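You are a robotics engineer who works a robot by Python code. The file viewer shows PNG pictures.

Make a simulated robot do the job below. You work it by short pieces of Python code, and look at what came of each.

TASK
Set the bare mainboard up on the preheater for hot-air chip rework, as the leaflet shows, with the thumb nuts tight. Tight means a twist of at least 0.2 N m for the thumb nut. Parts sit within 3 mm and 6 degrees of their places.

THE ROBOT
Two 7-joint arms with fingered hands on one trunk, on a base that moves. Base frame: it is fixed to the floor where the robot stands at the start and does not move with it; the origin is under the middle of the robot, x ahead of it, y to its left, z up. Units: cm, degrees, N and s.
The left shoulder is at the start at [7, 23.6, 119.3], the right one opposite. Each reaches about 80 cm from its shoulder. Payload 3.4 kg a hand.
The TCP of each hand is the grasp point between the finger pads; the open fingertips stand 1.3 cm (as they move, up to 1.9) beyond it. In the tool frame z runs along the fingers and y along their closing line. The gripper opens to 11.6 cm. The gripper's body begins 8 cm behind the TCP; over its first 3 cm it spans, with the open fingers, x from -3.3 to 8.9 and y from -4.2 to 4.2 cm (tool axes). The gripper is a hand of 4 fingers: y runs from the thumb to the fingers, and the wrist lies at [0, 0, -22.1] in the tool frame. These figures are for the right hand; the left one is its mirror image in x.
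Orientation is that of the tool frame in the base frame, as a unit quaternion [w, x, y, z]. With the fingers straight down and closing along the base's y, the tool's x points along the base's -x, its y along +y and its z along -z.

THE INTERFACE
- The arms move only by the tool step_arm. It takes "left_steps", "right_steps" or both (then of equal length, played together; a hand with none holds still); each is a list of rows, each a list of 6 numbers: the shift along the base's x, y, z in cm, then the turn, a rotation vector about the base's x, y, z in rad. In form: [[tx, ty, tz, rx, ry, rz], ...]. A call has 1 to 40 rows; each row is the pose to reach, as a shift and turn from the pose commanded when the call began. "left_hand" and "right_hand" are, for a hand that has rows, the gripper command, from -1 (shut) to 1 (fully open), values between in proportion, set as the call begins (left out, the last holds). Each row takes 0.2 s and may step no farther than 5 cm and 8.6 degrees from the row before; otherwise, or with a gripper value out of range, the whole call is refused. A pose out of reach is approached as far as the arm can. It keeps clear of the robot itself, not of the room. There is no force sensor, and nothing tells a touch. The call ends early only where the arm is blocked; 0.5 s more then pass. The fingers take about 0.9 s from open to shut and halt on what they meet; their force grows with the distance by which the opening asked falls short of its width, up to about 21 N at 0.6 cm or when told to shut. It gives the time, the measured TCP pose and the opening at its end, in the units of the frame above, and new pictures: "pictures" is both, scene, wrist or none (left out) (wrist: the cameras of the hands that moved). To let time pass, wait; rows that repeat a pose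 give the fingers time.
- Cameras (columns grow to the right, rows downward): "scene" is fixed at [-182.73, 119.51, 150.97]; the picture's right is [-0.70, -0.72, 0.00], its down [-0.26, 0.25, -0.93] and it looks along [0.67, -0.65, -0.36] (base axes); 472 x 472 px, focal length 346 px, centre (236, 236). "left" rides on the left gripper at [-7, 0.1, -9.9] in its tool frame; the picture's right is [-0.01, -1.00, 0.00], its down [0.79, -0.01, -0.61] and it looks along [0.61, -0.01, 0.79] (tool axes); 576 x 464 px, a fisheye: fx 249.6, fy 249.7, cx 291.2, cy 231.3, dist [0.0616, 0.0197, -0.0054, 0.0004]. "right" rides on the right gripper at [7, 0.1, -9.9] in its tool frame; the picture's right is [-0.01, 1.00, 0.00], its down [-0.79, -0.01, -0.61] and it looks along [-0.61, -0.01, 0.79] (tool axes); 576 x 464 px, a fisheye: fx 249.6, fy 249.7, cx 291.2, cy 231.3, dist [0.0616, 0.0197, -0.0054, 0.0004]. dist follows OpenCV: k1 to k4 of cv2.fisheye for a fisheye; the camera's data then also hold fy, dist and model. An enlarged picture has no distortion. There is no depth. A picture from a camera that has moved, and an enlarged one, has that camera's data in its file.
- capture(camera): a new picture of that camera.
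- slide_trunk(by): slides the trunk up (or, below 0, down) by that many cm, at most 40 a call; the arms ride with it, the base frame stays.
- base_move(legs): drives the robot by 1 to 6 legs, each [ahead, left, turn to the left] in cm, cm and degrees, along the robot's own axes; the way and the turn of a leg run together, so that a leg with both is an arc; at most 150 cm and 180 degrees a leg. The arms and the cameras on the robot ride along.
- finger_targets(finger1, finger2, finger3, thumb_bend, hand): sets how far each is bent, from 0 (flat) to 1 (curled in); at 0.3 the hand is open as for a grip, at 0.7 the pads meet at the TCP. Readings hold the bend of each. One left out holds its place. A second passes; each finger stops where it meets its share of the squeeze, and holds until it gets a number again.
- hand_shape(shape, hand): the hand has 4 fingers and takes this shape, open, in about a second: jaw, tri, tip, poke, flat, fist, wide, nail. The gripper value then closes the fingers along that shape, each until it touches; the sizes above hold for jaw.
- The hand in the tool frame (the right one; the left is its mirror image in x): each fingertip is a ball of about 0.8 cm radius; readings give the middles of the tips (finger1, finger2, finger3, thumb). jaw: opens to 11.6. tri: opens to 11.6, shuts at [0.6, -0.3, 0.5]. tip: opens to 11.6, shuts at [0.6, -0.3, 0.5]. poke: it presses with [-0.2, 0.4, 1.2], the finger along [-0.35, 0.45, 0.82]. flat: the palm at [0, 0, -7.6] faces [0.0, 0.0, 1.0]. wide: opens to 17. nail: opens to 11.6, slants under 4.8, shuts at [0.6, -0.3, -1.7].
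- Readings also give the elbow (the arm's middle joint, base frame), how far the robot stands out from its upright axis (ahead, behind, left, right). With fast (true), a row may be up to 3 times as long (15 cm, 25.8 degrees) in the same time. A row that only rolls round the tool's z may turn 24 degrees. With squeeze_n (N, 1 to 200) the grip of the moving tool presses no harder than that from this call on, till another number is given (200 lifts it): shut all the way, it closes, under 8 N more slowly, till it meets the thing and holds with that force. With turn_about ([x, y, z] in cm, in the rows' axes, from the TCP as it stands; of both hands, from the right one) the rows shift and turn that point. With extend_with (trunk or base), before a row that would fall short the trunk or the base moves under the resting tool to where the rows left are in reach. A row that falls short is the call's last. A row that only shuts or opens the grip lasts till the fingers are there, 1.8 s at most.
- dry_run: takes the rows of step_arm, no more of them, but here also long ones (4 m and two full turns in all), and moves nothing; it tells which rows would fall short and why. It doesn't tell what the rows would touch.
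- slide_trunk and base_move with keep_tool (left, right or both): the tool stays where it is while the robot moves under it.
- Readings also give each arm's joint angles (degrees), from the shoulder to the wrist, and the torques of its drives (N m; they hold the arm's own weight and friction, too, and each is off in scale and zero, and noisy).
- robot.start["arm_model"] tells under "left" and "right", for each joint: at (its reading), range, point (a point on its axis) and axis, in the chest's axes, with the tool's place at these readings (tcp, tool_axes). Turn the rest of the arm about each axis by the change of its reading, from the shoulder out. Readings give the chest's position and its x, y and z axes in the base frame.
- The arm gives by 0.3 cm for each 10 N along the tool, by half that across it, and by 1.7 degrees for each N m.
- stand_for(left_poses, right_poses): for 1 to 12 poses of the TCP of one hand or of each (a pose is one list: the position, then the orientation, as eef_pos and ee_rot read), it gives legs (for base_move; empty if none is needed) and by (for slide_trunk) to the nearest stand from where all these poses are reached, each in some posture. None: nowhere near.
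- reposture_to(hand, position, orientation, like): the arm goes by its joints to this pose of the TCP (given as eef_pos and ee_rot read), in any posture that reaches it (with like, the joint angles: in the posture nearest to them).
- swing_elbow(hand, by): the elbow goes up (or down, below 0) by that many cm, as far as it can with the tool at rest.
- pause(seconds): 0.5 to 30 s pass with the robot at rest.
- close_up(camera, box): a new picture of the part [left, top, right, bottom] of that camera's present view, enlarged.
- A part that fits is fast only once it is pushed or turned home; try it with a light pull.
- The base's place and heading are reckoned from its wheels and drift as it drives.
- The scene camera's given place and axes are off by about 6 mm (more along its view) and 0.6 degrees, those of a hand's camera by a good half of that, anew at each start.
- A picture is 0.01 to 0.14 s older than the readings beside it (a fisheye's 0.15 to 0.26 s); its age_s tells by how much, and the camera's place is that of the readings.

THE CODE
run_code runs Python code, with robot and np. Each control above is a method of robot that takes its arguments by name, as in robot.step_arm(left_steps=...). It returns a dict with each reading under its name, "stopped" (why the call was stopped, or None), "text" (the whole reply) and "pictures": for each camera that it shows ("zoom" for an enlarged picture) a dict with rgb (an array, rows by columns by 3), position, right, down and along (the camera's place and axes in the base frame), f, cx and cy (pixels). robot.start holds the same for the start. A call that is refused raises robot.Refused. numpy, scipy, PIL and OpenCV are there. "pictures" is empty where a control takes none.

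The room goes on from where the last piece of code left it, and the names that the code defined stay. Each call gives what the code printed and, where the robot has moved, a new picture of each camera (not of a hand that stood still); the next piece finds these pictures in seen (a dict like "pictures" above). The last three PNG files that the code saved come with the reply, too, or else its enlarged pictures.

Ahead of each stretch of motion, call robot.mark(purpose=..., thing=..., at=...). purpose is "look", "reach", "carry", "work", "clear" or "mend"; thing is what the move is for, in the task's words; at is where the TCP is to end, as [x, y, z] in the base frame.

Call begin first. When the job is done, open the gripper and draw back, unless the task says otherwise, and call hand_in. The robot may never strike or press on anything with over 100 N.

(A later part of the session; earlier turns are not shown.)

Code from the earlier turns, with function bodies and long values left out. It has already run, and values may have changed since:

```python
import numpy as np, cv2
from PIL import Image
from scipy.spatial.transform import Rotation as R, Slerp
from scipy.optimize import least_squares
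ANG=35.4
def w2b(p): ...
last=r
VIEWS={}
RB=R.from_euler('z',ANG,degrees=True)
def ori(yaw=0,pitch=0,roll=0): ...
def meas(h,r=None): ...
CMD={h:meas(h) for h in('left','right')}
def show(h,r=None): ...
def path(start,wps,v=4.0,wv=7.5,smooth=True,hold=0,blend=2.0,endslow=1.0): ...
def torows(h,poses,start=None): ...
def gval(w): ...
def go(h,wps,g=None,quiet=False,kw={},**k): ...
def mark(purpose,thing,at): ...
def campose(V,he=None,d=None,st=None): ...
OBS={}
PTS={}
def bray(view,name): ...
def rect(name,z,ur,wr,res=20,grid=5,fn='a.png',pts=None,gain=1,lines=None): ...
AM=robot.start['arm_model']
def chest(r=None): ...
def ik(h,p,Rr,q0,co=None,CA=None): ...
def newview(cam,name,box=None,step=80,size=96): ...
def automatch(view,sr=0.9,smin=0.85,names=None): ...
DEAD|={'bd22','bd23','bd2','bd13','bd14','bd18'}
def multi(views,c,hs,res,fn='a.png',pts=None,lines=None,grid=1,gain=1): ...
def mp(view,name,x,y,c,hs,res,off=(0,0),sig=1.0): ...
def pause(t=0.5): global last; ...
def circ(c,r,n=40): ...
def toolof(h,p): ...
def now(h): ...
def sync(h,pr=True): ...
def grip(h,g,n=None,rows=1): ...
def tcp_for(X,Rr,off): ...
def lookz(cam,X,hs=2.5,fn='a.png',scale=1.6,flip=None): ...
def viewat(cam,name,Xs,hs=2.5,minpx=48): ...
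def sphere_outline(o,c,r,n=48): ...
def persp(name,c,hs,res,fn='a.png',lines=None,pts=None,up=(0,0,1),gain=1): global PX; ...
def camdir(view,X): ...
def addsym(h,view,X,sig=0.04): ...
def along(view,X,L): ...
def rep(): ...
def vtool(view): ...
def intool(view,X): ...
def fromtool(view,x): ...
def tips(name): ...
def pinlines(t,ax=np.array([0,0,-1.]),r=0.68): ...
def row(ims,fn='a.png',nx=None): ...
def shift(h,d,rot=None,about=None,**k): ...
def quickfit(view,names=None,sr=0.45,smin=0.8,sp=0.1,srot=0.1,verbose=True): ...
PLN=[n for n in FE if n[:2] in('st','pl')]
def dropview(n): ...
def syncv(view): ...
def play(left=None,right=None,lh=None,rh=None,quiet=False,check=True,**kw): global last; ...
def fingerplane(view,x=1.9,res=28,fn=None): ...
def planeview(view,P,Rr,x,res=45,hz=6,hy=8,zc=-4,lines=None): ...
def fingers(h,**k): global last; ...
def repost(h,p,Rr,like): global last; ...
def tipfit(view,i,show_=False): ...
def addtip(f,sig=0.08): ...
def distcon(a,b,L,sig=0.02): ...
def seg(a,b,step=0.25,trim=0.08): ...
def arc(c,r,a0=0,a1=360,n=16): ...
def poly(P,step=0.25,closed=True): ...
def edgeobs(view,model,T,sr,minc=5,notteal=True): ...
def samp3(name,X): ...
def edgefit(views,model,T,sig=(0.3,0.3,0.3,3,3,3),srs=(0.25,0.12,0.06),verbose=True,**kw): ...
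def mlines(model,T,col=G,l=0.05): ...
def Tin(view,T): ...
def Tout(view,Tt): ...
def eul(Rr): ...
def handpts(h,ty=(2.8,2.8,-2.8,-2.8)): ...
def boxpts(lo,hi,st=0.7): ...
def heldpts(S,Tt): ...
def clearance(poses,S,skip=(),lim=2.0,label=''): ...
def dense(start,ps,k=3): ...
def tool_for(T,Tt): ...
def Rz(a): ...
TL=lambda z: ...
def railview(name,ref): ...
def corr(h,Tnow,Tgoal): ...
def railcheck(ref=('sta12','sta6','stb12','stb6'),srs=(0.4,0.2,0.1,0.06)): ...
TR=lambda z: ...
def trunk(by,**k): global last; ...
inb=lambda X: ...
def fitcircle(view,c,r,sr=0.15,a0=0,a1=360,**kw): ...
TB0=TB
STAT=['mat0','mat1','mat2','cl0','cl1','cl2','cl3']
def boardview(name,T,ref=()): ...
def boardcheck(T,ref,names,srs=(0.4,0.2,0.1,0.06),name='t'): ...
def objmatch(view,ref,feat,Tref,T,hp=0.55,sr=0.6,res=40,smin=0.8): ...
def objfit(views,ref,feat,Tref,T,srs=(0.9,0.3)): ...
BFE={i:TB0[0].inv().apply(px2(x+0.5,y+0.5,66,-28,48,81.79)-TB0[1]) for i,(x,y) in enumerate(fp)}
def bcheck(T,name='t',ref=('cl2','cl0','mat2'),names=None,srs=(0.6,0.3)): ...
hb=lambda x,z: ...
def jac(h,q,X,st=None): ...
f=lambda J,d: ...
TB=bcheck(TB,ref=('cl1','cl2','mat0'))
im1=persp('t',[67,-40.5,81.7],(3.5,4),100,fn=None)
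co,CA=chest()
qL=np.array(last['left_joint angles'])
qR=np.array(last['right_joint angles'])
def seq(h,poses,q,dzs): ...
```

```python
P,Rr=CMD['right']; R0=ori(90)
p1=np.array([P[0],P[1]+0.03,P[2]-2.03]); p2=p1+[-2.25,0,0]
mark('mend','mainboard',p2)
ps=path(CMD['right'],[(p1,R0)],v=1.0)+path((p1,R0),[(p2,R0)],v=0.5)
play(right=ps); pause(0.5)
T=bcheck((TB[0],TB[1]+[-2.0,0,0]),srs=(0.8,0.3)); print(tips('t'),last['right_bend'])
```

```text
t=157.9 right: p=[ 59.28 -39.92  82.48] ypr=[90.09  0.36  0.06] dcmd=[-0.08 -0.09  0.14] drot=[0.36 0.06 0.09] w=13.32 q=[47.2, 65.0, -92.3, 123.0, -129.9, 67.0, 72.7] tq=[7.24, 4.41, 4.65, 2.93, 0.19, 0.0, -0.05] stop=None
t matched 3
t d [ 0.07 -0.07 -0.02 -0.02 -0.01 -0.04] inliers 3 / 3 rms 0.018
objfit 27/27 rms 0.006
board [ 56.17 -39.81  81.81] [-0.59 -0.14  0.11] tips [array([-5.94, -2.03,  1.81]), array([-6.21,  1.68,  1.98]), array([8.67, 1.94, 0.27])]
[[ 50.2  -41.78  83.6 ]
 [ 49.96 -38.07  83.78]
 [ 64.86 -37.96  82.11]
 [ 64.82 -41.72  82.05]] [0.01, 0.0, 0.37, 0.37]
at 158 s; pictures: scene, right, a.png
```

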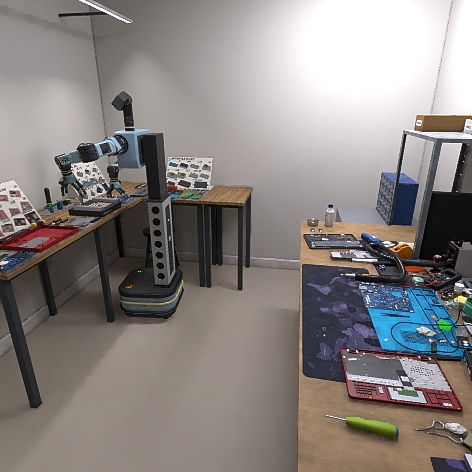

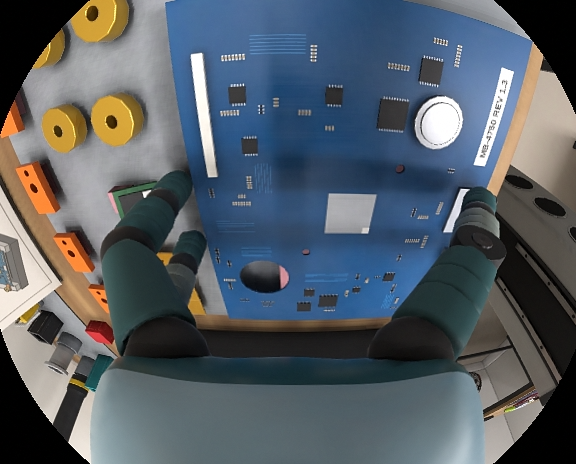

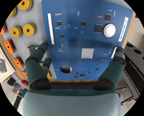

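```python
TB=(T[0],np.array([T[1][0],T[1][1],81.78])); syncv('t')
yb=eul(TB[0])[0]
B=lambda x,y,z=0,T=None:(TB if T is None else T)[0].apply([x,y,z])+(TB if T is None else T)[1]
RL=ori(-90+yb); RR=ori(90+yb,0,-6)
pL=B(7.14,4.94+1.9); pR=B(-7.95,-5.4)
print(pL,pR)
P,_=CMD['right']
psR=path(CMD['right'],[(P+[0.25,0,1.2],ori(90)),(P+[-1.5,-0.7,3.6],ori(90)),([47.4,pR[1],85.0],RR)],v=2.0)
psL=path(CMD['left'],[([58,-3,96],ori(25)),([60,-20,94],ori(-45)),([62.5,-31.5,92.5],ori(-85)),([pL[0],pL[1],85.5],RL)],v=3.5,wv=8.0,blend=3)
print(len(psR),len(psL))
clearance(dense(psL) if False else psL,handpts('left',(2,2,-2,-2)),label='L')
clearance(psR,handpts('right',(9.3,9.3,-5.5,-5.5)),label='R')
n=max(len(psR),len(psL)); pr=psR+[psR[-1]]*(n-len(psR))
print(robot.dry_run(left_steps=torows('left',psL),right_steps=torows('right',pr))['text'])
ex=[(np.array([47.4,pR[1],81.65]),RR),(np.array([49.0,pR[1],81.65]),RR)]
print(robot.dry_run(right_steps=torows('right',psR+ex))['text'])
Q=R.from_rotvec([0,np.radians(4),0]); piv=np.array([60.05,0,81.62]); pl=np.array([pL[0],pL[1],81.85])
print(robot.dry_run(left_steps=torows('left',psL+[(pl,RL),(piv+Q.apply(pl-piv),Q*RL)]))['text'])
```

```text
sync right [ 59.27 -39.87  82.51] [90.14  0.34 -0.05] d [-0.08 -0.04  0.17] [ 0.34 -0.05  0.14]
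[ 63.38 -33.04  81.81] [ 48.16 -45.13  81.75]
10 27
L clearances (cm,row): {}
R clearances (cm,row): {'table': (1.64, 0)}
left hand would fall short: row 27 (row 27: the arm would meet the robot's body; short by 0.2 cm and 77.0 degrees; another posture of the arm reaches the last pose; with extend_with the robot looks for a place from which the rows are in reach)
right hand would fall short: row 9, 10, 11, 12, 13, 14, 15, 16, 17, 18, 19, 20, 21, 22, 23, 24, 25, 26, 27 (row 9: joint 4 at its end (1 is at the shoulder); short by 1.5 cm and 1.0 degrees; the last pose is in reach with the trunk moved by 5.0 cm; with extend_with the robot looks for a place from which the rows are in reach)
left fingertips at the last pose, as now bent (base frame): [[77.4, 12.1, 85.0], [75.2, 15.2, 85.0], [64.4, 7.7, 85.0], [66.6, 4.5, 85.1]]
right fingertips at the last pose, as now bent (base frame): [[58.4, -16.1, 85.1], [55.9, -13.2, 85.3], [68.3, -4.6, 85.1], [70.5, -7.7, 85.0]]
right hand would fall short: row 9, 10 (row 9: joint 4 at its end (1 is at the shoulder); short by 1.5 cm and 1.0 degrees; another posture of the arm reaches the last pose; with extend_with the robot looks for a place from which the rows are in reach)
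right fingertips at the last pose, as now bent (base frame): [[59.7, -15.2, 81.7], [57.2, -12.3, 81.9], [69.6, -3.6, 81.7], [71.8, -6.8, 81.7]]
left hand would fall short: row 24, 25, 26, 27, 28, 29 (row 24: the arm would meet the other arm; short by 1.9 cm and 6.0 degrees; the last pose is in reach with the trunk moved by -5.0 cm; with extend_with the robot looks for a place from which the rows are in reach)
left fingertips at the last pose, as now bent (base frame): [[77.4, 12.1, 80.7], [75.2, 15.2, 80.7], [64.4, 7.7, 81.6], [66.6, 4.5, 81.7]]
at 158 s; pictures: scene
```

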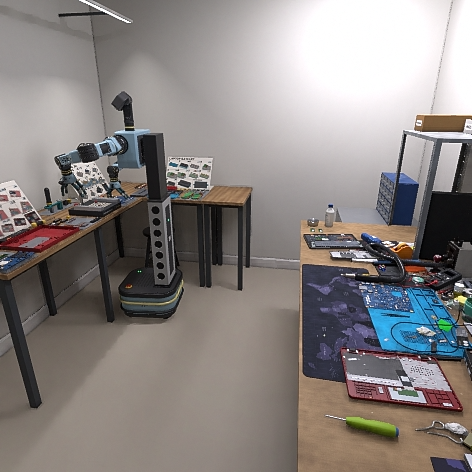

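```python
z=robot.close_up(camera='scene',box=[80,220,220,340])['pictures']['zoom']
Image.fromarray(z['rgb']).resize((980,840),Image.LANCZOS).save('a.png')
print(list(VIEWS))
newview('left','tl',box=[0,0,300,400],step=120,size=150)
ims=[rect(v,zz,(0,70),(-80,20),6,grid=10,fn=None,gain=1.6) for v,zz in [('tl',25),('tl',0)]]
row(ims,'b.png')
```

```text
['R1', 'L1', 'R2', 'R3', 'L2', 'R4', 'R5', 'R6', 'R7', 'R8', 'R9', 't', 'R10', 'R11', 'R12', 'S1', 'L3', 'L4', 'R13', 'L5', 'L6', 'L7', 'L8', 'L9', 'L10', 'L11', 'L12', 'R14', 'S2', 'R15', 'R16', 'R17', 'S3', 'R18', 'R19', 'S4', 't2']
at 158 s; pictures: a.png, b.png
```

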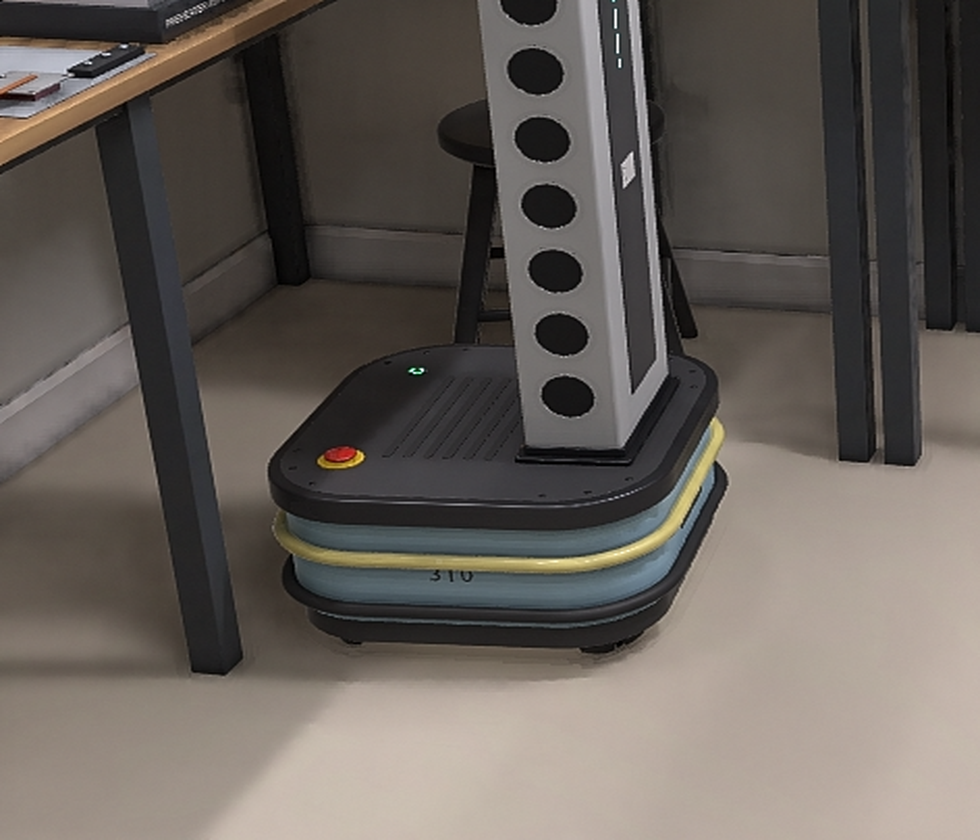

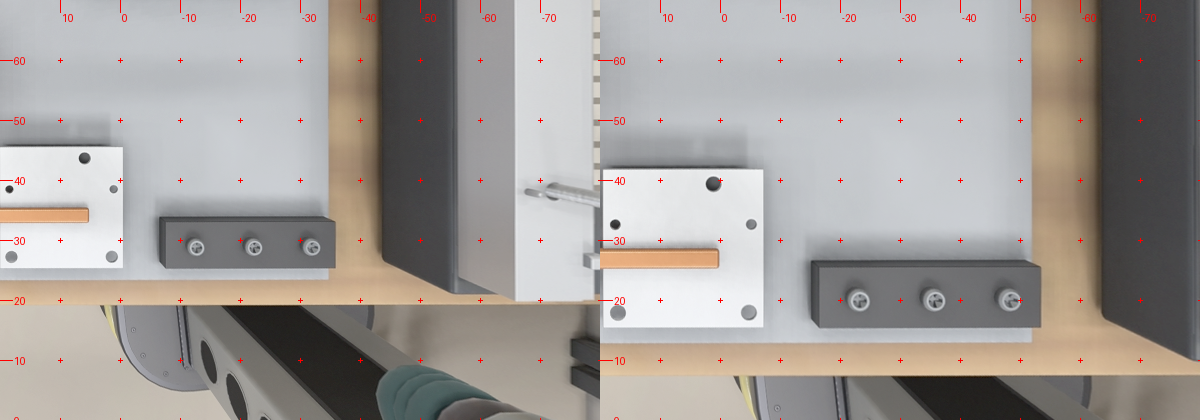

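```python
def basenow():
    x,y,h=last['robot x, y, heading']; p=w2b([x,y,0]); return p[0],p[1],h-ANG
def asif(ps,stand,dz=0):
    u0,w0,h0=basenow(); Q=R.from_euler('z',h0-stand[2],degrees=True)
    return [(Q.apply(np.array(p,float)-[stand[0],stand[1],dz])+[u0,w0,0],Q*Rr) for p,Rr in ps]
def twoseq(roll,lift=9):
    RRr=ori(90,0,roll); Q=R.from_rotvec([0,np.radians(4),0])
    L=[([58,-10,96],ori(0)),([62,-28,93],ori(-70)),([63.4,-33,85.5],ori(-90)),([63.4,-33,81.5],Q*ori(-90)),([63.4,-33,82.5],ori(-90)),([63.4,-33,82+lift],ori(-90)),([63.4,-19,82+lift],ori(-90)),([63.4,-5.6,82+lift],ori(-90)),([65.6,-5.6,82+lift],ori(-90)),([65.6,-5.6,86.9],ori(-90))]
    Rs=[([54,-42,87],ori(90,0,roll/2)),([47.2,-45.1,85],RRr),([47.2,-45.1,85],RRr),([47.2,-45.1,81.6],RRr),([49,-45.1,81.6],RRr),([49,-45.1,81.1+lift],RRr),([49,-31.1,81.1+lift],RRr),([49,-17.7,81.1+lift],RRr),([51.2,-17.7,81.1+lift],RRr),([51.2,-17.7,85.9],RRr)]
    return L,Rs
import re
def test(stand,roll,dz=0):
    L,Rs=twoseq(roll)
    t=robot.dry_run(left_steps=torows('left',asif(L,stand,dz)),right_steps=torows('right',asif(Rs,stand,dz)))['text']
    return ' | '.join(l[:150] for l in t.split('\n') if 'fingertips' not in l)
for stand in [(25,-22,-5),(25,-22,-12),(25,-22,-18),(22,-22,-8),(22,-22,-14),(26,-22,-25)]:
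    for roll in(-15,-22):
        print(stand,roll,test(stand,roll))
```

```text
(25, -22, -5) -15 right hand would fall short: row 4, 6, 7 (row 4: joint 3, 5 at its end (1 is at the shoulder); short by 2.4 cm and 1.0 degrees; another posture of the
(25, -22, -5) -22 right hand would fall short: row 2, 3, 4, 5, 6, 7, 8 (row 2: joint 5 at its end (1 is at the shoulder); short by 3.0 cm and 5.0 degrees; another postu
(25, -22, -12) -15 right hand would fall short: row 6 (row 6: joint 4 at its end (1 is at the shoulder); short by 0.7 cm and 0.0 degrees; another posture of the arm reac
(25, -22, -12) -22 right hand would fall short: row 2, 3, 4, 5, 6, 7, 8 (row 2: joint 5 at its end (1 is at the shoulder); short by 1.6 cm and 2.0 degrees; another postu
(25, -22, -18) -15 left hand would fall short: row 1 (row 1: joint 4 at its end (1 is at the shoulder); short by 0.7 cm and 5.0 degrees; another posture of the arm reach | right hand would fall short: row 8 (row 8: the arm would meet the robot's body; short by 2.0 cm and 0.0 degrees; another posture of the arm reaches th
(25, -22, -18) -22 left hand would fall short: row 1 (row 1: joint 4 at its end (1 is at the shoulder); short by 0.7 cm and 5.0 degrees; another posture of the arm reach | right hand would fall short: row 2, 3, 4, 5, 8, 9 (row 2: joint 5 at its end (1 is at the shoulder); short by 0.7 cm and 1.0 degrees; another posture 
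(22, -22, -8) -15 every row is in reach
(22, -22, -8) -22 right hand would fall short: row 2, 3, 4, 5, 6 (row 2: joint 5 at its end (1 is at the shoulder); short by 1.2 cm and 1.0 degrees; another posture of 
(22, -22, -14) -15 every row is in reach
(22, -22, -14) -22 right hand would fall short: row 4 (row 4: joint 3, 5 at its end (1 is at the shoulder); short by 2.4 cm and 1.0 degrees; another posture of the arm r
(26, -22, -25) -15 left hand would fall short: row 1, 2 (row 1: joint 4 at its end (1 is at the shoulder); short by 4.1 cm and 20.0 degrees; another posture of the arm r | right hand would fall short: row 8, 9 (row 8: the arm would meet the robot's body; short by 6.8 cm and 0.0 degrees; another posture of the arm reaches
(26, -22, -25) -22 left hand would fall short: row 1, 2 (row 1: joint 4 at its end (1 is at the shoulder); short by 4.1 cm and 20.0 degrees; another posture of the arm r | right hand would fall short: row 4, 8, 9, 10 (row 4: joint 3, 5 at its end (1 is at the shoulder); short by 1.3 cm and 1.0 degrees; another posture of
at 158 s; pictures: scene
```

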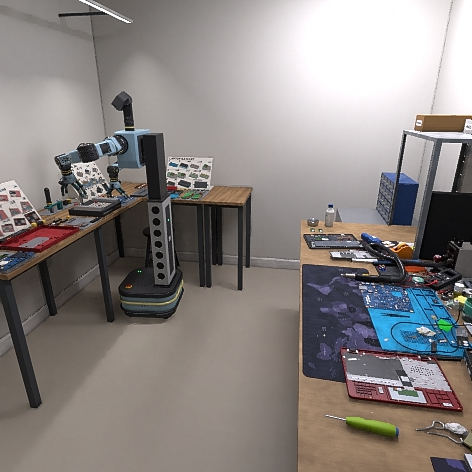

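```python
for stand in [(20,-22,-13),(18,-22,-13),(20,-23,-16),(18,-23,-16),(17,-22,-20)]:
    for dz in (0,-4):
        print(stand,dz,test(stand,-22,dz))
def myik(stand,roll,dz):
    L,Rs=twoseq(roll); co,CA=chest()
    for h,ps in(('left',L),('right',Rs)):
        q=np.array(last[h+'_joint angles']); print(h)
        for (p,Rr),(p0,_) in zip(asif(ps,stand,dz),ps):
            q,e=ik(h,p,Rr,q,co,CA); print('  ',np.round(p0,1),np.round(q,0),'err %.2f'%e)
myik((19,-22.5,-15),-20,-2)
```

```text
(20, -22, -13) 0 right hand would fall short: row 4 (row 4: joint 5 at its end (1 is at the shoulder); short by 0.6 cm and 0.0 degrees; another posture of the arm reac
(20, -22, -13) -4 right hand would fall short: row 6 (row 6: joint 4 at its end (1 is at the shoulder); short by 0.5 cm and 0.0 degrees; another posture of the arm reac
(18, -22, -13) 0 every row is in reach
(18, -22, -13) -4 every row is in reach
(20, -23, -16) 0 every row is in reach
(20, -23, -16) -4 every row is in reach
(18, -23, -16) 0 every row is in reach
(18, -23, -16) -4 every row is in reach
(17, -22, -20) 0 every row is in reach
(17, -22, -20) -4 every row is in reach
left
   [ 58 -10  96] [  65.   69.  -80.  133. -106.   86.  -11.] err 0.00
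   [ 62 -28  93] [  72.   28.  -88.  100. -107.   86.  -72.] err 0.00
   [ 63.4 -33.   85.5] [  68.   15.  -94.   80. -110.   77.  -97.] err 0.00
   [ 63.4 -33.   81.5] [  63.   11.  -94.   69. -108.   74. -104.] err 0.00
   [ 63.4 -33.   82.5] [  65.   13.  -95.   75. -112.   74.  -99.] err 0.00
   [ 63.4 -33.   91. ] [  72.   17.  -90.   86. -107.   83.  -95.] err 0.00
   [ 63.4 -19.   91. ] [  71.   45.  -91.  109. -107.   81.  -99.] err 0.00
   [63.4 -5.6 91. ] [  70.   71.  -92.  119. -106.   75. -115.] err 0.00
   [65.6 -5.6 91. ] [  71.   69.  -91.  114. -105.   75. -118.] err 0.00
   [65.6 -5.6 86.9] [  67.   66.  -94.  110. -108.   70. -117.] err 0.00
right
   [ 54 -42  87] [  59.   41.  -90.  116. -129.   78.   64.] err 0.00
   [ 47.2 -45.1  85. ] [  50.   57.  -97.  133. -154.   70.   73.] err 0.00
   [ 47.2 -45.1  85. ] [  50.   57.  -97.  133. -154.   70.   73.] err 0.00
   [ 47.2 -45.1  81.6] [  47.   55.  -99.  127. -158.   67.   74.] err 0.00
   [ 49.  -45.1  81.6] [  49.   53.  -98.  124. -155.   66.   72.] err 0.00
   [ 49.  -45.1  90.1] [  56.   58.  -92.  137. -144.   76.   70.] err 0.00
   [ 49.  -31.1  90.1] [  53.   25.  -93.  127. -148.   93.   85.] err 0.00
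   [ 49.  -17.7  90.1] [  50.   -4.  -95.  105. -149.   99.   90.] err 0.00
   [ 51.2 -17.7  90.1] [  51.   -4.  -93.  102. -148.   97.   87.] err 0.00
   [ 51.2 -17.7  85.9] [  48.   -4.  -97.   97. -151.   91.   87.] err 0.00
at 158 s; pictures: scene
```

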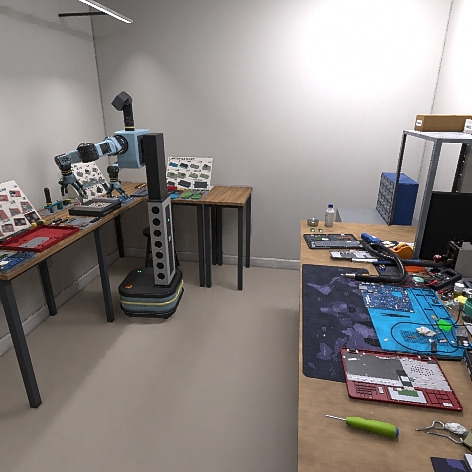

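```python
print(RB.as_rotvec(),ANG); print({n:np.round(PTS[n],2).tolist() for n in PTS if n not in DEAD})
print(STAT,PLN)
```

```text
[0.   0.   0.62] 35.4
{'bd0': [61.62, -31.85, 81.79], 'bd1': [62.44, -33.98, 81.79], 'bd3': [62.64, -40.41, 81.79], 'bd4': [61.14, -39.86, 81.79], 'bd5': [60.68, -41.03, 81.79], 'bd6': [61.43, -44.37, 81.79], 'bd7': [61.21, -46.62, 81.79], 'bd8': [59.8, -44.56, 81.79], 'bd9': [58.06, -46.85, 81.78], 'bd10': [57.15, -43.85, 81.78], 'bd11': [54.63, -46.73, 81.78], 'bd12': [51.98, -47.77, 81.78], 'bd15': [53.71, -34.47, 81.77], 'bd16': [55.41, -30.84, 81.77], 'bd17': [59.99, -31.49, 81.79], 'bd19': [53.47, -42.18, 81.66], 'bd20': [54.46, -38.39, 81.74], 'bd21': [56.79, -40.6, 81.74], 'cl0': [75.96, -31.41, 81.68], 'cl1': [75.96, -37.09, 81.68], 'cl2': [75.99, -42.79, 81.68], 'cl3': [76.0, -48.47, 81.67], 'mat0': [78.41, -27.91, 80.2], 'mat1': [78.46, -52.28, 80.19], 'mat2': [46.66, -52.35, 80.18], 'mat3': [85.73, -29.28, 80.21], 'pl0': [64.88, -5.01, 84.49], 'pl1': [64.86, -19.92, 84.5], 'pl2': [51.96, -4.96, 84.48], 'be0': [61.51, -31.8, 81.79], 'be1': [62.77, -36.13, 81.85], 'be2': [51.81, -39.67, 81.79], 'be3': [51.62, -36.39, 81.85], 'be4': [57.5, -36.65, 81.85], 'be5': [62.97, -29.24, 81.85], 'pinA': [61.64, -58.06, 82.25], 'pinB': [60.38, -64.25, 82.25], 'sFL': [63.89, -1.26, 89.07], 'sNL': [52.9, -1.29, 89.06], 'sFR': [63.96, -23.62, 89.07], 'sNR': [52.97, -23.65, 89.06], 'ring1': [62.44, -16.94, 84.86], 'ring2': [54.43, -7.97, 84.86], 'sta0': [64.29, -5.4, 84.49], 'stb0': [64.28, -19.47, 84.49], 'sta2': [62.27, -5.39, 84.49], 'stb2': [62.28, -19.46, 84.49], 'sta4': [60.27, -5.37, 84.49], 'stb4': [60.28, -19.47, 84.48], 'sta6': [58.27, -5.36, 84.5], 'stb6': [58.27, -19.47, 84.49], 'sta8': [56.27, -5.34, 84.49], 'stb8': [56.26, -19.47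, 84.48], 'sta10': [54.27, -5.33, 84.49], 'stb10': [54.25, -19.47, 84.48], 'sta12': [52.25, -5.33, 84.48], 'stb12': [52.36, -19.75, 84.45], 'rFa': [82.71, -3.87, 82.49], 'rFb': [82.73, -14.86, 82.48], 'rNa': [76.8, -5.73, 82.47], 'rNb': [76.85, -16.69, 82.48]}
['mat0', 'mat1', 'mat2', 'cl0', 'cl1', 'cl2', 'cl3'] ['pl0', 'pl1', 'pl2', 'pl3', 'sta0', 'stb0', 'sta2', 'stb2', 'sta4', 'stb4', 'sta6', 'stb6', 'sta8', 'stb8', 'sta10', 'stb10', 'sta12', 'stb12']
at 158 s; pictures: none, as the robot has not moved
```

```python
for V in VIEWS.values(): campose(V)
OFF=np.zeros(3)
def Bm(): return R.from_euler('z',ANG,degrees=True).as_matrix()
def b2w(p): return (np.asarray(p,float)-OFF)@Bm().T
def w2b(p): return np.asarray(p,float)@Bm()+OFF
def torows(h,poses,start=None):
    p0,R0=CMD[h] if start is None else start
    return [[float(x) for x in np.r_[Bm()@(p-p0),Bm()@(q*R0.inv()).as_rotvec()]] for p,q in poses]
def base_to(bu,bw,hd,**kw):
    global last
    x,y,h=last['robot x, y, heading']; d=b2w([bu,bw,0])[:2]-np.array([x,y]); th=np.radians(ANG+hd-h)
    a=-np.radians(h)-th/2; v=np.array([[np.cos(a),-np.sin(a)],[np.sin(a),np.cos(a)]])@d/(np.sinc(th/2/np.pi))
    r=robot.base_move(legs=[[float(v[0]),float(v[1]),float(np.degrees(th))]],**kw); last=r
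    for k in CMD: CMD[k]=meas(k)
    print('base',basenow(),r['stopped']); return r
def drift(views,names=None,srs=(1.2,0.4)):
    """after a base move: fit the drift from known points and fold it into the bench frame"""
    global ANG,OFF,RB
    for sr in srs:
        for v in views: VIEWS[v]['d']=np.zeros(6); automatch(v,sr=sr,names=names,smin=0.82)
        ob=[(v,n) for v,n in OBS if v in views and sum(1 for k in OBS if k[1]==n and k[0] not in views)>=2]
        rays=[bray(v,n) for v,n in ob]; O=np.array([r[0] for r in rays]); D=np.array([r[1] for r in rays]); X=np.array([PTS[n] for v,n in ob]); piv=X.mean(0)
        def f(x):
            Q=R.from_euler('z',x[2],degrees=True); return np.cross(X-(Q.apply(O-piv)+piv+[x[0],x[1],0]),Q.apply(D)).ravel()
        s=least_squares(f,np.zeros(3),loss='soft_l1',f_scale=0.05); x=s.x; e=np.linalg.norm(s.fun.reshape(-1,3),axis=1)
        print('drift',x,'n',len(e),'res',dict(zip([v+':'+n for v,n in ob],np.round(e,2))))
        Q=R.from_euler('z',x[2],degrees=True); m=lambda p:Q.apply(p-piv)+piv+[x[0],x[1],0]
        for v in views: VIEWS[v]['o0']=m(VIEWS[v]['o0']); VIEWS[v]['C0']=Q.as_matrix()@VIEWS[v]['C0']
        for h in CMD: CMD[h]=(m(CMD[h][0]),Q*CMD[h][1])
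        OFF=m(OFF); ANG=ANG-x[2]; RB=R.from_euler('z',ANG,degrees=True)
    for v in views: dropview(v)
P,_=CMD['right']
tgt=P+[-1.0,0,5.5]
mark('mend','mainboard',[47.4,-45.1,85])
go('right',[(P+[0.25,0,1.2],ori(90)),(tgt,ori(90))],v=2.0)
base_to(18,-22.5,-15)
pause(0.5); show('left'); show('right')
```

```text
t=159.9 right: p=[ 58.2  -39.85  87.93] ypr=[90.09 -0.26 -0.  ] dcmd=[-0.07  0.02 -0.08] drot=[-0.26 -0.    0.09] w=13.32 q=[50.4, 70.4, -88.9, 133.4, -125.7, 74.0, 74.2] tq=[7.22, 3.41, 4.39, 2.42, 0.06, -0.04, -0.18] stop=None
base (np.float64(17.798067559708386), np.float64(-22.46284022869896), -15.2) None
t=162.3 left: p=[58.69 -3.73 98.79] ypr=[ 68.5  -14.76  -0.17] dcmd=[-0.03 -0.05 -0.25] drot=[ 0.03  0.25 -0.1 ] w=11.47 q=[58.4, 89.4, -73.1, 127.8, -86.5, 70.6, 29.5] tq=[5.26, 5.51, 4.92, 0.92, 0.11, -0.09, -0.11] stop=None
t=162.3 right: p=[ 40.28 -51.99  87.87] ypr=[68.82 -0.16  0.02] dcmd=[-0.    0.1  -0.09] drot=[0. 0. 0.] w=13.32 q=[50.4, 70.4, -88.9, 133.4, -125.6, 74.0, 74.1] tq=[6.4, 3.94, 4.3, 2.22, 0.03, -0.07, -0.14] stop=None
at 162 s; pictures: scene, right, left
```

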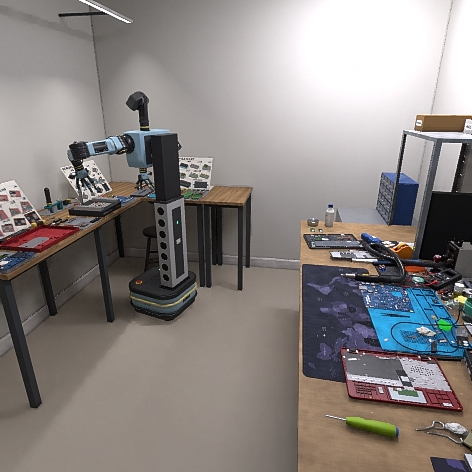

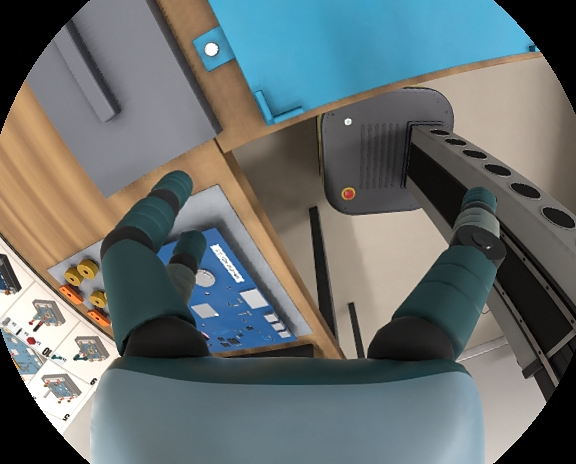

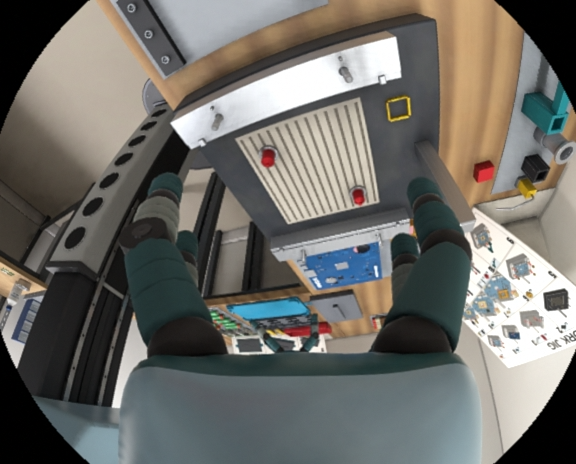

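```python
viewat('left','L13',[PTS[n] for n in ['pl0','pl1','pl2','stb12','sta6','stb6','sFL','sNL']]+[[68.3,-7.2,84.5],[70.8,-12.5,90],[82.3,-22.7,81],[88,-12,83],[91,-22,82]],hs=3)
viewat('right','R20',[PTS[n] for n in ['mat2','mat1','cl2','cl3']]+[[46.7,-28,80.2],B(0,0),B(-5,-5),B(-5,5)],hs=3)
drift(['L13','R20'],names=PLN+STAT)
print(ANG,OFF,basenow()); sync('left'); sync('right')
multi(['L13','L4'],[59,-12,84.5],(14,14),20,fn='a.png',pts=[PTS[n] for n in ['pl0','pl1','pl2','sFL','sNL','sFR','sNR']],grid=5)
```

```text
L13 matched 17
R20 matched 5
drift [ 0.14 -0.14 -0.22] n 21 res {'L13:pl0': np.float64(0.04), 'L13:pl1': np.float64(0.08), 'L13:pl2': np.float64(0.11), 'L13:sta0': np.float64(0.96), 'L13:stb0': np.float64(0.07), 'L13:sta2': np.float64(0.94), 'L13:stb2': np.float64(0.99), 'L13:sta4': np.float64(0.92), 'L13:stb4': np.float64(1.0), 'L13:sta6': np.float64(1.06), 'L13:stb6': np.float64(0.96), 'L13:sta8': np.float64(0.87), 'L13:stb8': np.float64(1.02), 'L13:sta10': np.float64(1.05), 'L13:stb10': np.float64(0.09), 'L13:sta12': np.float64(0.11), 'R20:cl2': np.float64(0.12), 'R20:cl3': np.float64(0.12), 'R20:mat0': np.float64(0.67), 'R20:mat1': np.float64(0.14), 'R20:mat2': np.float64(0.14)}
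L13 matched 16
R20 matched 4
drift [-0.03  0.01  0.15] n 19 res {'L13:pl0': np.float64(0.04), 'L13:pl1': np.float64(0.1), 'L13:pl2': np.float64(0.04), 'L13:sta0': np.float64(0.04), 'L13:stb0': np.float64(0.09), 'L13:sta2': np.float64(0.01), 'L13:sta4': np.float64(0.01), 'L13:stb4': np.float64(0.08), 'L13:sta6': np.float64(0.01), 'L13:stb6': np.float64(0.08), 'L13:sta8': np.float64(0.02), 'L13:stb8': np.float64(0.08), 'L13:sta10': np.float64(0.03), 'L13:stb10': np.float64(0.08), 'L13:sta12': np.float64(0.04), 'R20:cl2': np.float64(0.12), 'R20:cl3': np.float64(0.12), 'R20:mat1': np.float64(0.14), 'R20:mat2': np.float64(0.11)}
35.47234708344151 [ 0.13 -0.05  0.  ] (np.float64(17.900254626765367), np.float64(-22.534936349051154), np.float64(-15.272347083441513))
sync left [58.77 -3.7  98.75] [ 68.45 -14.83  -0.22] d [-0.07  0.1  -0.29] [-0.06  0.22 -0.08] vs reading [-0.05  0.15 -0.04]
sync right [ 40.39 -51.96  88.02] [68.8  -0.12 -0.14] d [0.05 0.24 0.06] [-0.02 -0.16  0.05] vs reading [0.05 0.14 0.15]
at 162 s; pictures: a.png
```

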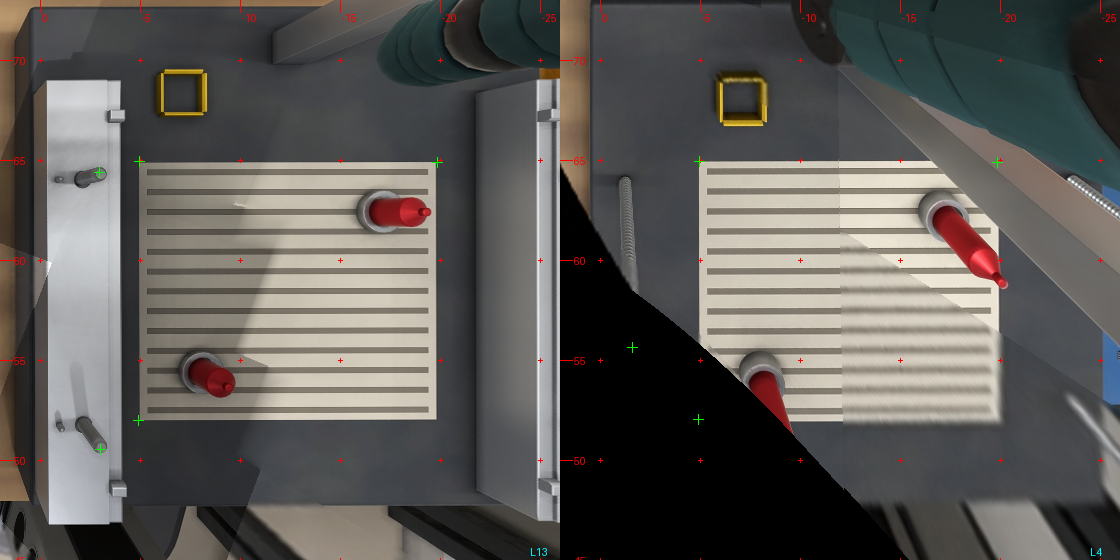

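```python
RL=ori(-90+yb); RR=ori(90+yb,0,-20)
psR=path(CMD['right'],[([46.9,pR[1],85.0],RR)],v=1.2,wv=4)
psL=path(CMD['left'],[([59,-14,95.5],ori(15)),([61,-25,93.5],ori(-45)),([62.8,-32,91.5],ori(-80)),([pL[0],pL[1],85.0],RL)],v=3.5,wv=8.0,blend=3)
print(len(psR),len(psL))
clearance(psL,handpts('left',(3,3,-3,-3)),label='L'); clearance(psR,handpts('right',(9.3,9.3,-5.5,-5.5)),label='R')
mark('reach','mainboard',[pL[0],pL[1],81.85])
play(left=psL,right=psR,lh=gval(2.25))
fingers('right',finger1=0.72,finger2=0.72,finger3=0.1,thumb_bend=0.1)
fingers('left',finger3=0.0)
pause(0.5); print(last['left_fingertips'],last['right_fingertips'])
```

```text
11 23
L clearances (cm,row): {}
R clearances (cm,row): {}
t=168.1 left: p=[ 63.49 -33.26  85.12] ypr=[-90.5   -0.05  -0.15] dcmd=[ 0.11 -0.22  0.12] drot=[0.05 0.15 0.09] w=2.35 q=[65.3, 13.0, -93.9, 74.5, -111.4, 75.0, -100.2] tq=[12.14, 0.56, 4.9, 1.86, -0.02, -0.05, -0.11] stop=None
t=168.1 right: p=[ 46.84 -45.33  85.01] ypr=[ 89.21  -0.03 -19.79] dcmd=[-0.06 -0.21  0.01] drot=[-0.03  0.21 -0.21] w=13.32 q=[45.4, 55.3, -94.4, 129.1, -156.4, 69.2, 72.2] tq=[7.66, 2.34, 4.0, 3.08, -0.21, -0.06, -0.16] stop=None
right [[1.94, 5.01, 1.11], [-1.89, 5.42, 1.14], [-1.91, -7.96, -0.2], [1.89, -8.38, -0.51]] [0.4, 0.37, 0.17, 0.1] 11.96 None
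left [[-1.93, 1.86, 0.38], [1.91, 1.82, 0.41], [1.9, -6.33, 0.19], [-1.93, -1.93, 0.51]] [0.62, 0.62, 0.32, 0.62] 2.35 None
[[-1.93, 1.86, 0.38], [1.91, 1.82, 0.41], [1.94, -7.39, -0.17], [-1.93, -1.93, 0.51]] [[1.91, 0.81, 0.47], [-1.87, 1.63, 0.97], [-1.87, -8.38, -0.51], [1.89, -8.38, -0.51]]
at 171 s; pictures: scene, right, left
```

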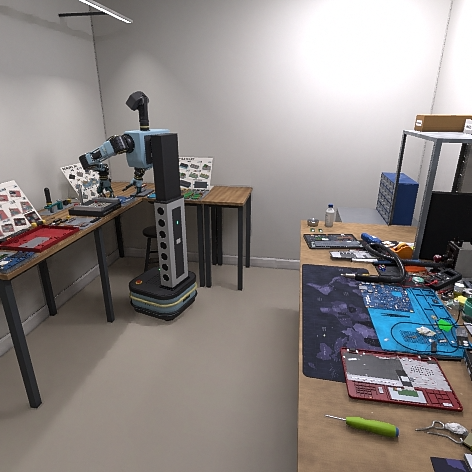

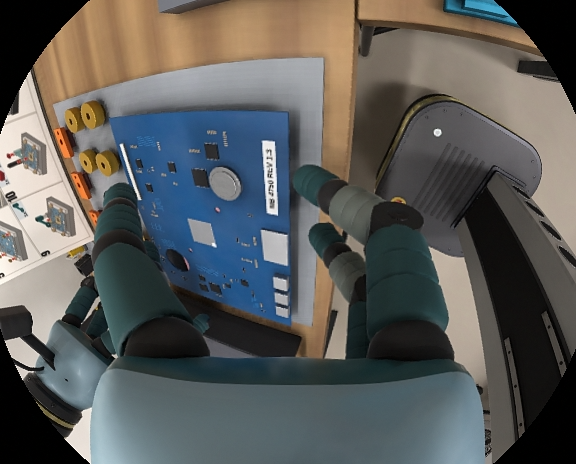

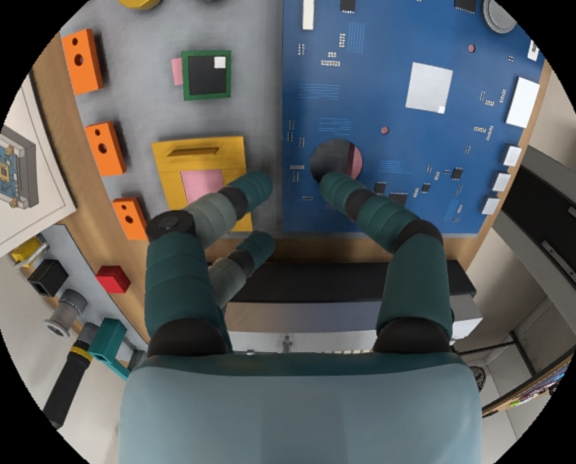

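```python
pause(0.5); print(last['left_fingertips'],last['left_bend'],last['right_fingertips'],last['right_bend'])
def bview(h,name,T,extra=()):
    xs=([5,5,0],[6,-3,0],[0,-4,0],[-6,-3,0],[0,8,0],[-5,5,0],[0,0,0],[-7,-7,0],[7,8,0])
    return viewat(h,name,[T[1]+T[0].apply(x) for x in xs]+list(extra))
def bfit(name,T,srs=(0.5,0.25)):
    T=objfit([name],'R14',BFE,TB0,T,srs=srs); print(name,'board',T[1],eul(T[0])); print('  tips in board frame',np.round([T[0].inv().apply(t-T[1]) for t in tips(name)],2).tolist()); return T
bview('left','tl',TB,[PTS[n] for n in('cl0','cl1','cl2')]); quickfit('tl',STAT,sr=0.4,sp=0.1,srot=0.1); TL=bfit('tl',TB); dropview('tl')
bview('right','t',TB,[PTS[n] for n in('mat2','mat1','cl3')]); quickfit('t',STAT,sr=0.4,sp=0.1,srot=0.1); TR=bfit('t',TB); dropview('t')
for v,i in(('tl',0),('tl',3),('tl',1),('t',0),('t',1)):
    r=tipfit(v,i); print(v,i,None if r is None else (np.round(r['off'],2),round(r['r'],2),round(r['rms'],3)))
```

```text
[[-1.93, 1.86, 0.38], [1.91, 1.82, 0.41], [1.92, -7.94, -0.43], [-1.93, -1.93, 0.51]] [0.62, 0.62, 0.16, 0.62] [[1.87, 0.46, 0.26], [-1.95, 1.31, 0.72], [-1.87, -8.38, -0.51], [1.89, -8.38, -0.51]] [0.72, 0.65, 0.1, 0.1]
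tl matched 4
tl d [-0.07  0.2   0.05  0.04  0.01  0.04] inliers 3 / 4 rms 0.025
objfit 23/23 rms 0.010
tl board [ 56.28 -39.74  81.73] [-0.69 -0.03  0.01]
  tips in board frame [[9.15, 4.91, 3.02], [9.1, 8.75, 3.0], [-0.66, 8.74, 3.85], [5.36, 4.91, 2.89]]
t matched 4
t d [-0.03  0.19  0.06  0.05 -0.04 -0.  ] inliers 4 / 4 rms 0.006
objfit 25/25 rms 0.018
t board [ 56.25 -39.73  81.75] [-0.7  -0.19  0.11]
  tips in board frame [[-9.58, -7.24, 2.76], [-10.22, -3.42, 2.04], [-1.52, -3.51, 6.48], [-1.53, -7.27, 6.48]]
tl 0 (array([ 0.02, -0.09,  0.  ]), np.float64(0.78), np.float64(0.055))
tl 3 None
tl 1 (array([-0.06, -0.01,  0.06]), np.float64(0.81), np.float64(0.074))
t 0 (array([-0.04, -0.2 , -0.01]), np.float64(0.9), np.float64(0.108))
t 1 (array([0.2 , 0.16, 0.15]), np.float64(0.8), np.float64(0.015))
at 172 s; pictures: scene, right, 1027_zoom.png, 1028_zoom.png, 1029_zoom.png
```

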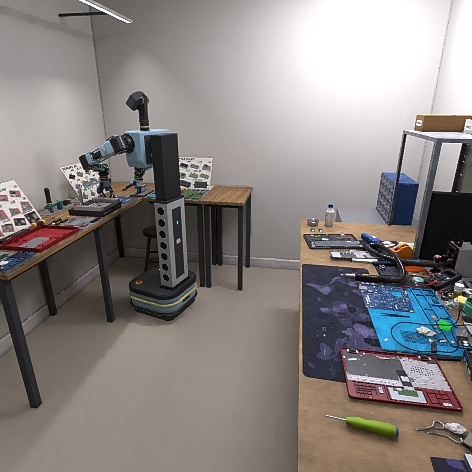

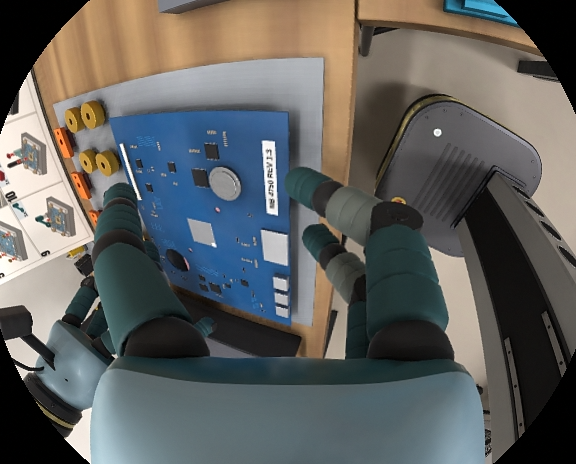

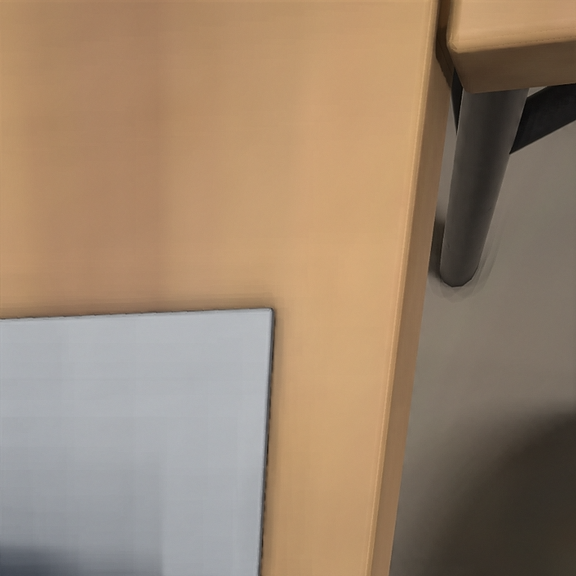

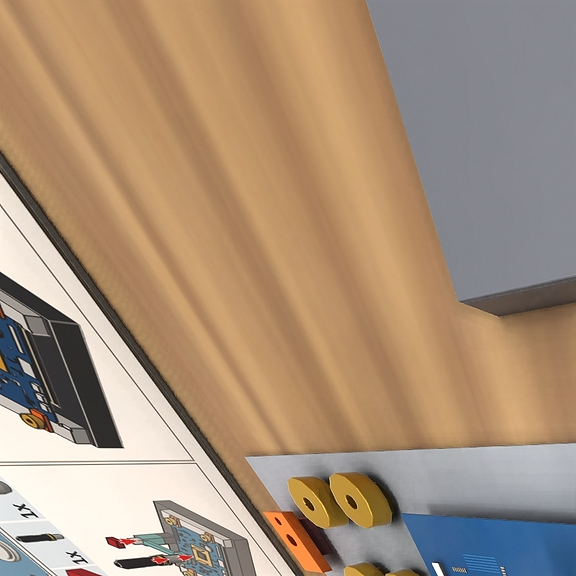

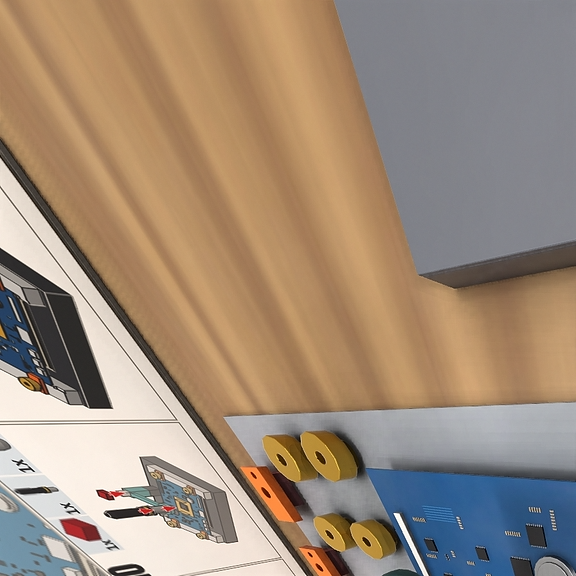

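```python
pause(1.0); print(last['left_fingertips'],last['left_bend'],last['right_fingertips'],last['right_bend'])
print(last['text'])
```

```text
[[-1.93, 1.86, 0.38], [1.91, 1.82, 0.41], [1.84, -8.98, -0.91], [-1.93, -1.93, 0.51]] [0.62, 0.62, 0.04, 0.62] [[1.87, 0.46, 0.26], [-1.84, 0.46, 0.35], [-1.87, -8.38, -0.51], [1.77, -8.34, -0.53]] [0.72, 0.72, 0.1, 0.1]
clock: 173.0
left_eef_pos: [70.87, 9.73, 85.11]
left_ee_rot: [-0.001, 0.462, 0.887, -0.001]
left_gripper_width: 2.35
left_shape: fingers
left_bend: [0.62, 0.62, 0.04, 0.62]
left_fingertips: [[-1.93, 1.86, 0.38], [1.91, 1.82, 0.41], [1.84, -8.98, -0.91], [-1.93, -1.93, 0.51]]
left_joint angles: [65.3, 13.0, -93.9, 74.5, -111.4, 74.9, -100.2]
left_joint torques: [12.29, 0.16, 4.89, 1.73, 0.0, -0.01, -0.1]
left_elbow: [48.24, 28.48, 116.36]
right_eef_pos: [64.32, -9.77, 85.01]
right_ee_rot: [-0.152, 0.872, -0.457, 0.08]
right_gripper_width: 7.41
right_shape: fingers
right_bend: [0.72, 0.72, 0.1, 0.1]
right_fingertips: [[1.87, 0.46, 0.26], [-1.84, 0.46, 0.35], [-1.87, -8.38, -0.51], [1.77, -8.34, -0.53]]
right_joint angles: [45.4, 55.3, -94.4, 129.1, -156.4, 69.2, 72.2]
right_joint torques: [7.1, 2.73, 3.93, 3.28, -0.23, -0.21, -0.15]
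right_elbow: [61.47, -42.77, 115.07]
trunk travel left (down, up): [-78.4, 15.6]
robot x, y, heading: [27.52, -8.0, 20.2]
stands out: [52.8, 26.3, 33.4, 50.8]
chest position: [28.01, -7.95, 127.79]
chest axes: [[0.9378, 0.3473, -0.0025], [-0.3473, 0.9378, 0.0008], [0.0026, 0.0002, 1.0]]
at 173 s; pictures: scene
```

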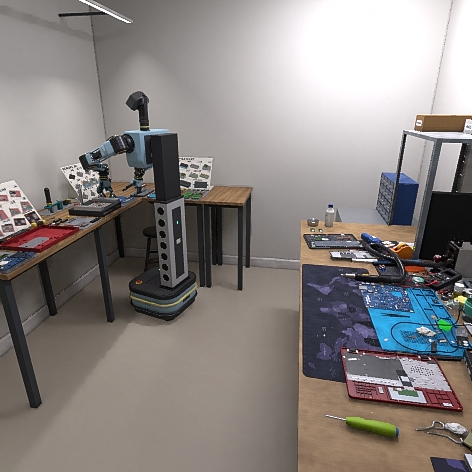

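```python
TB=(TL[0],np.array([56.27,-39.735,81.74])); yb=-0.7
syncv('tl'); syncv('t')
RL=ori(-90+yb); RR=ori(90+yb,0,-20)
offL=np.array([-1.93,-0.035,0.445]); offR=np.array([0,0.46,0.3])
pl=tcp_for(B(7.14,4.94,-0.42),RL,offL); pr=tcp_for(B(-9.0,-5.35,-0.62),RR,offR)
print(pl,pr)
psL=path(CMD['left'],[(pl+[0,0,2],RL),(pl,RL)],v=0.7,endslow=1.5); psR=path(CMD['right'],[(pr+[0,0,2],RR),(pr,RR)],v=0.7,endslow=1.5)
play(left=psL,right=psR); pause(0.5)
bview('left','tl',TB,[PTS[n] for n in('cl0','cl1','cl2')]); quickfit('tl',STAT,sr=0.4,sp=0.1,srot=0.1); TL=bfit('tl',TB); dropview('tl')
bview('right','t',TB,[PTS[n] for n in('mat2','mat1','cl3')]); quickfit('t',STAT,sr=0.4,sp=0.1,srot=0.1); TR=bfit('t',TB); dropview('t')
row([persp('tl',B(7.14,4.94),(3,3.5),85,fn=None),persp('t',B(-8.5,-6),(3,3.5),85,fn=None)])
print(last['left_bend'])
```

```text
sync left [ 63.64 -32.99  85.14] [-90.55  -0.19  -0.07] d [0.27 0.05 0.14] [0.19 0.07 0.04]
sync right [ 46.94 -45.    84.87] [ 89.21   0.09 -20.01] d [ 0.04  0.13 -0.13] [ 0.09 -0.01 -0.21]
[ 63.53 -32.95  81.77] [ 47.54 -44.98  81.55]
t=174.9 left: p=[ 63.32 -33.14  81.96] ypr=[-90.5   -0.05  -0.15] dcmd=[-0.2  -0.19  0.19] drot=[0.05 0.15 0.2 ] w=2.35 q=[62.4, 10.8, -95.4, 69.3, -112.7, 71.3, -101.9] tq=[11.79, -0.38, 4.46, 1.6, -0.05, -0.09, -0.12] stop=None
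t=174.9 right: p=[ 47.39 -45.2   81.69] ypr=[ 89.21  -0.03 -19.79] dcmd=[-0.14 -0.22  0.14] drot=[-0.03  0.21 -0.09] w=7.41 q=[42.8, 52.3, -95.2, 122.3, -159.0, 65.3, 72.3] tq=[7.04, 2.56, 4.03, 2.87, -0.21, -0.25, -0.17] stop=None
tl matched 3
tl d [ 0.03  0.18  0.15  0.05 -0.03  0.03] inliers 2 / 3 rms 0.019
objfit 21/21 rms 0.010
tl board [ 56.24 -39.77  81.78] [-0.58 -0.01 -0.24]
  tips in board frame [[9.0, 4.94, -0.23], [8.96, 8.78, -0.25], [-2.02, 8.67, 1.32], [5.21, 4.93, -0.36]]
t matched 5
t d [-0.04  0.16 -0.01  0.01 -0.   -0.02] inliers 5 / 5 rms 0.013
objfit 19/19 rms 0.021
t board [ 56.25 -39.74  81.76] [-0.7  -0.16  0.15]
  tips in board frame [[-9.0, -7.23, -0.55], [-8.96, -3.52, -0.63], [-0.93, -3.5, 3.17], [-0.89, -7.3, 3.22]]
[0.62, 0.62, 0.0, 0.62]
at 175 s; pictures: scene, right, left, a.png
```

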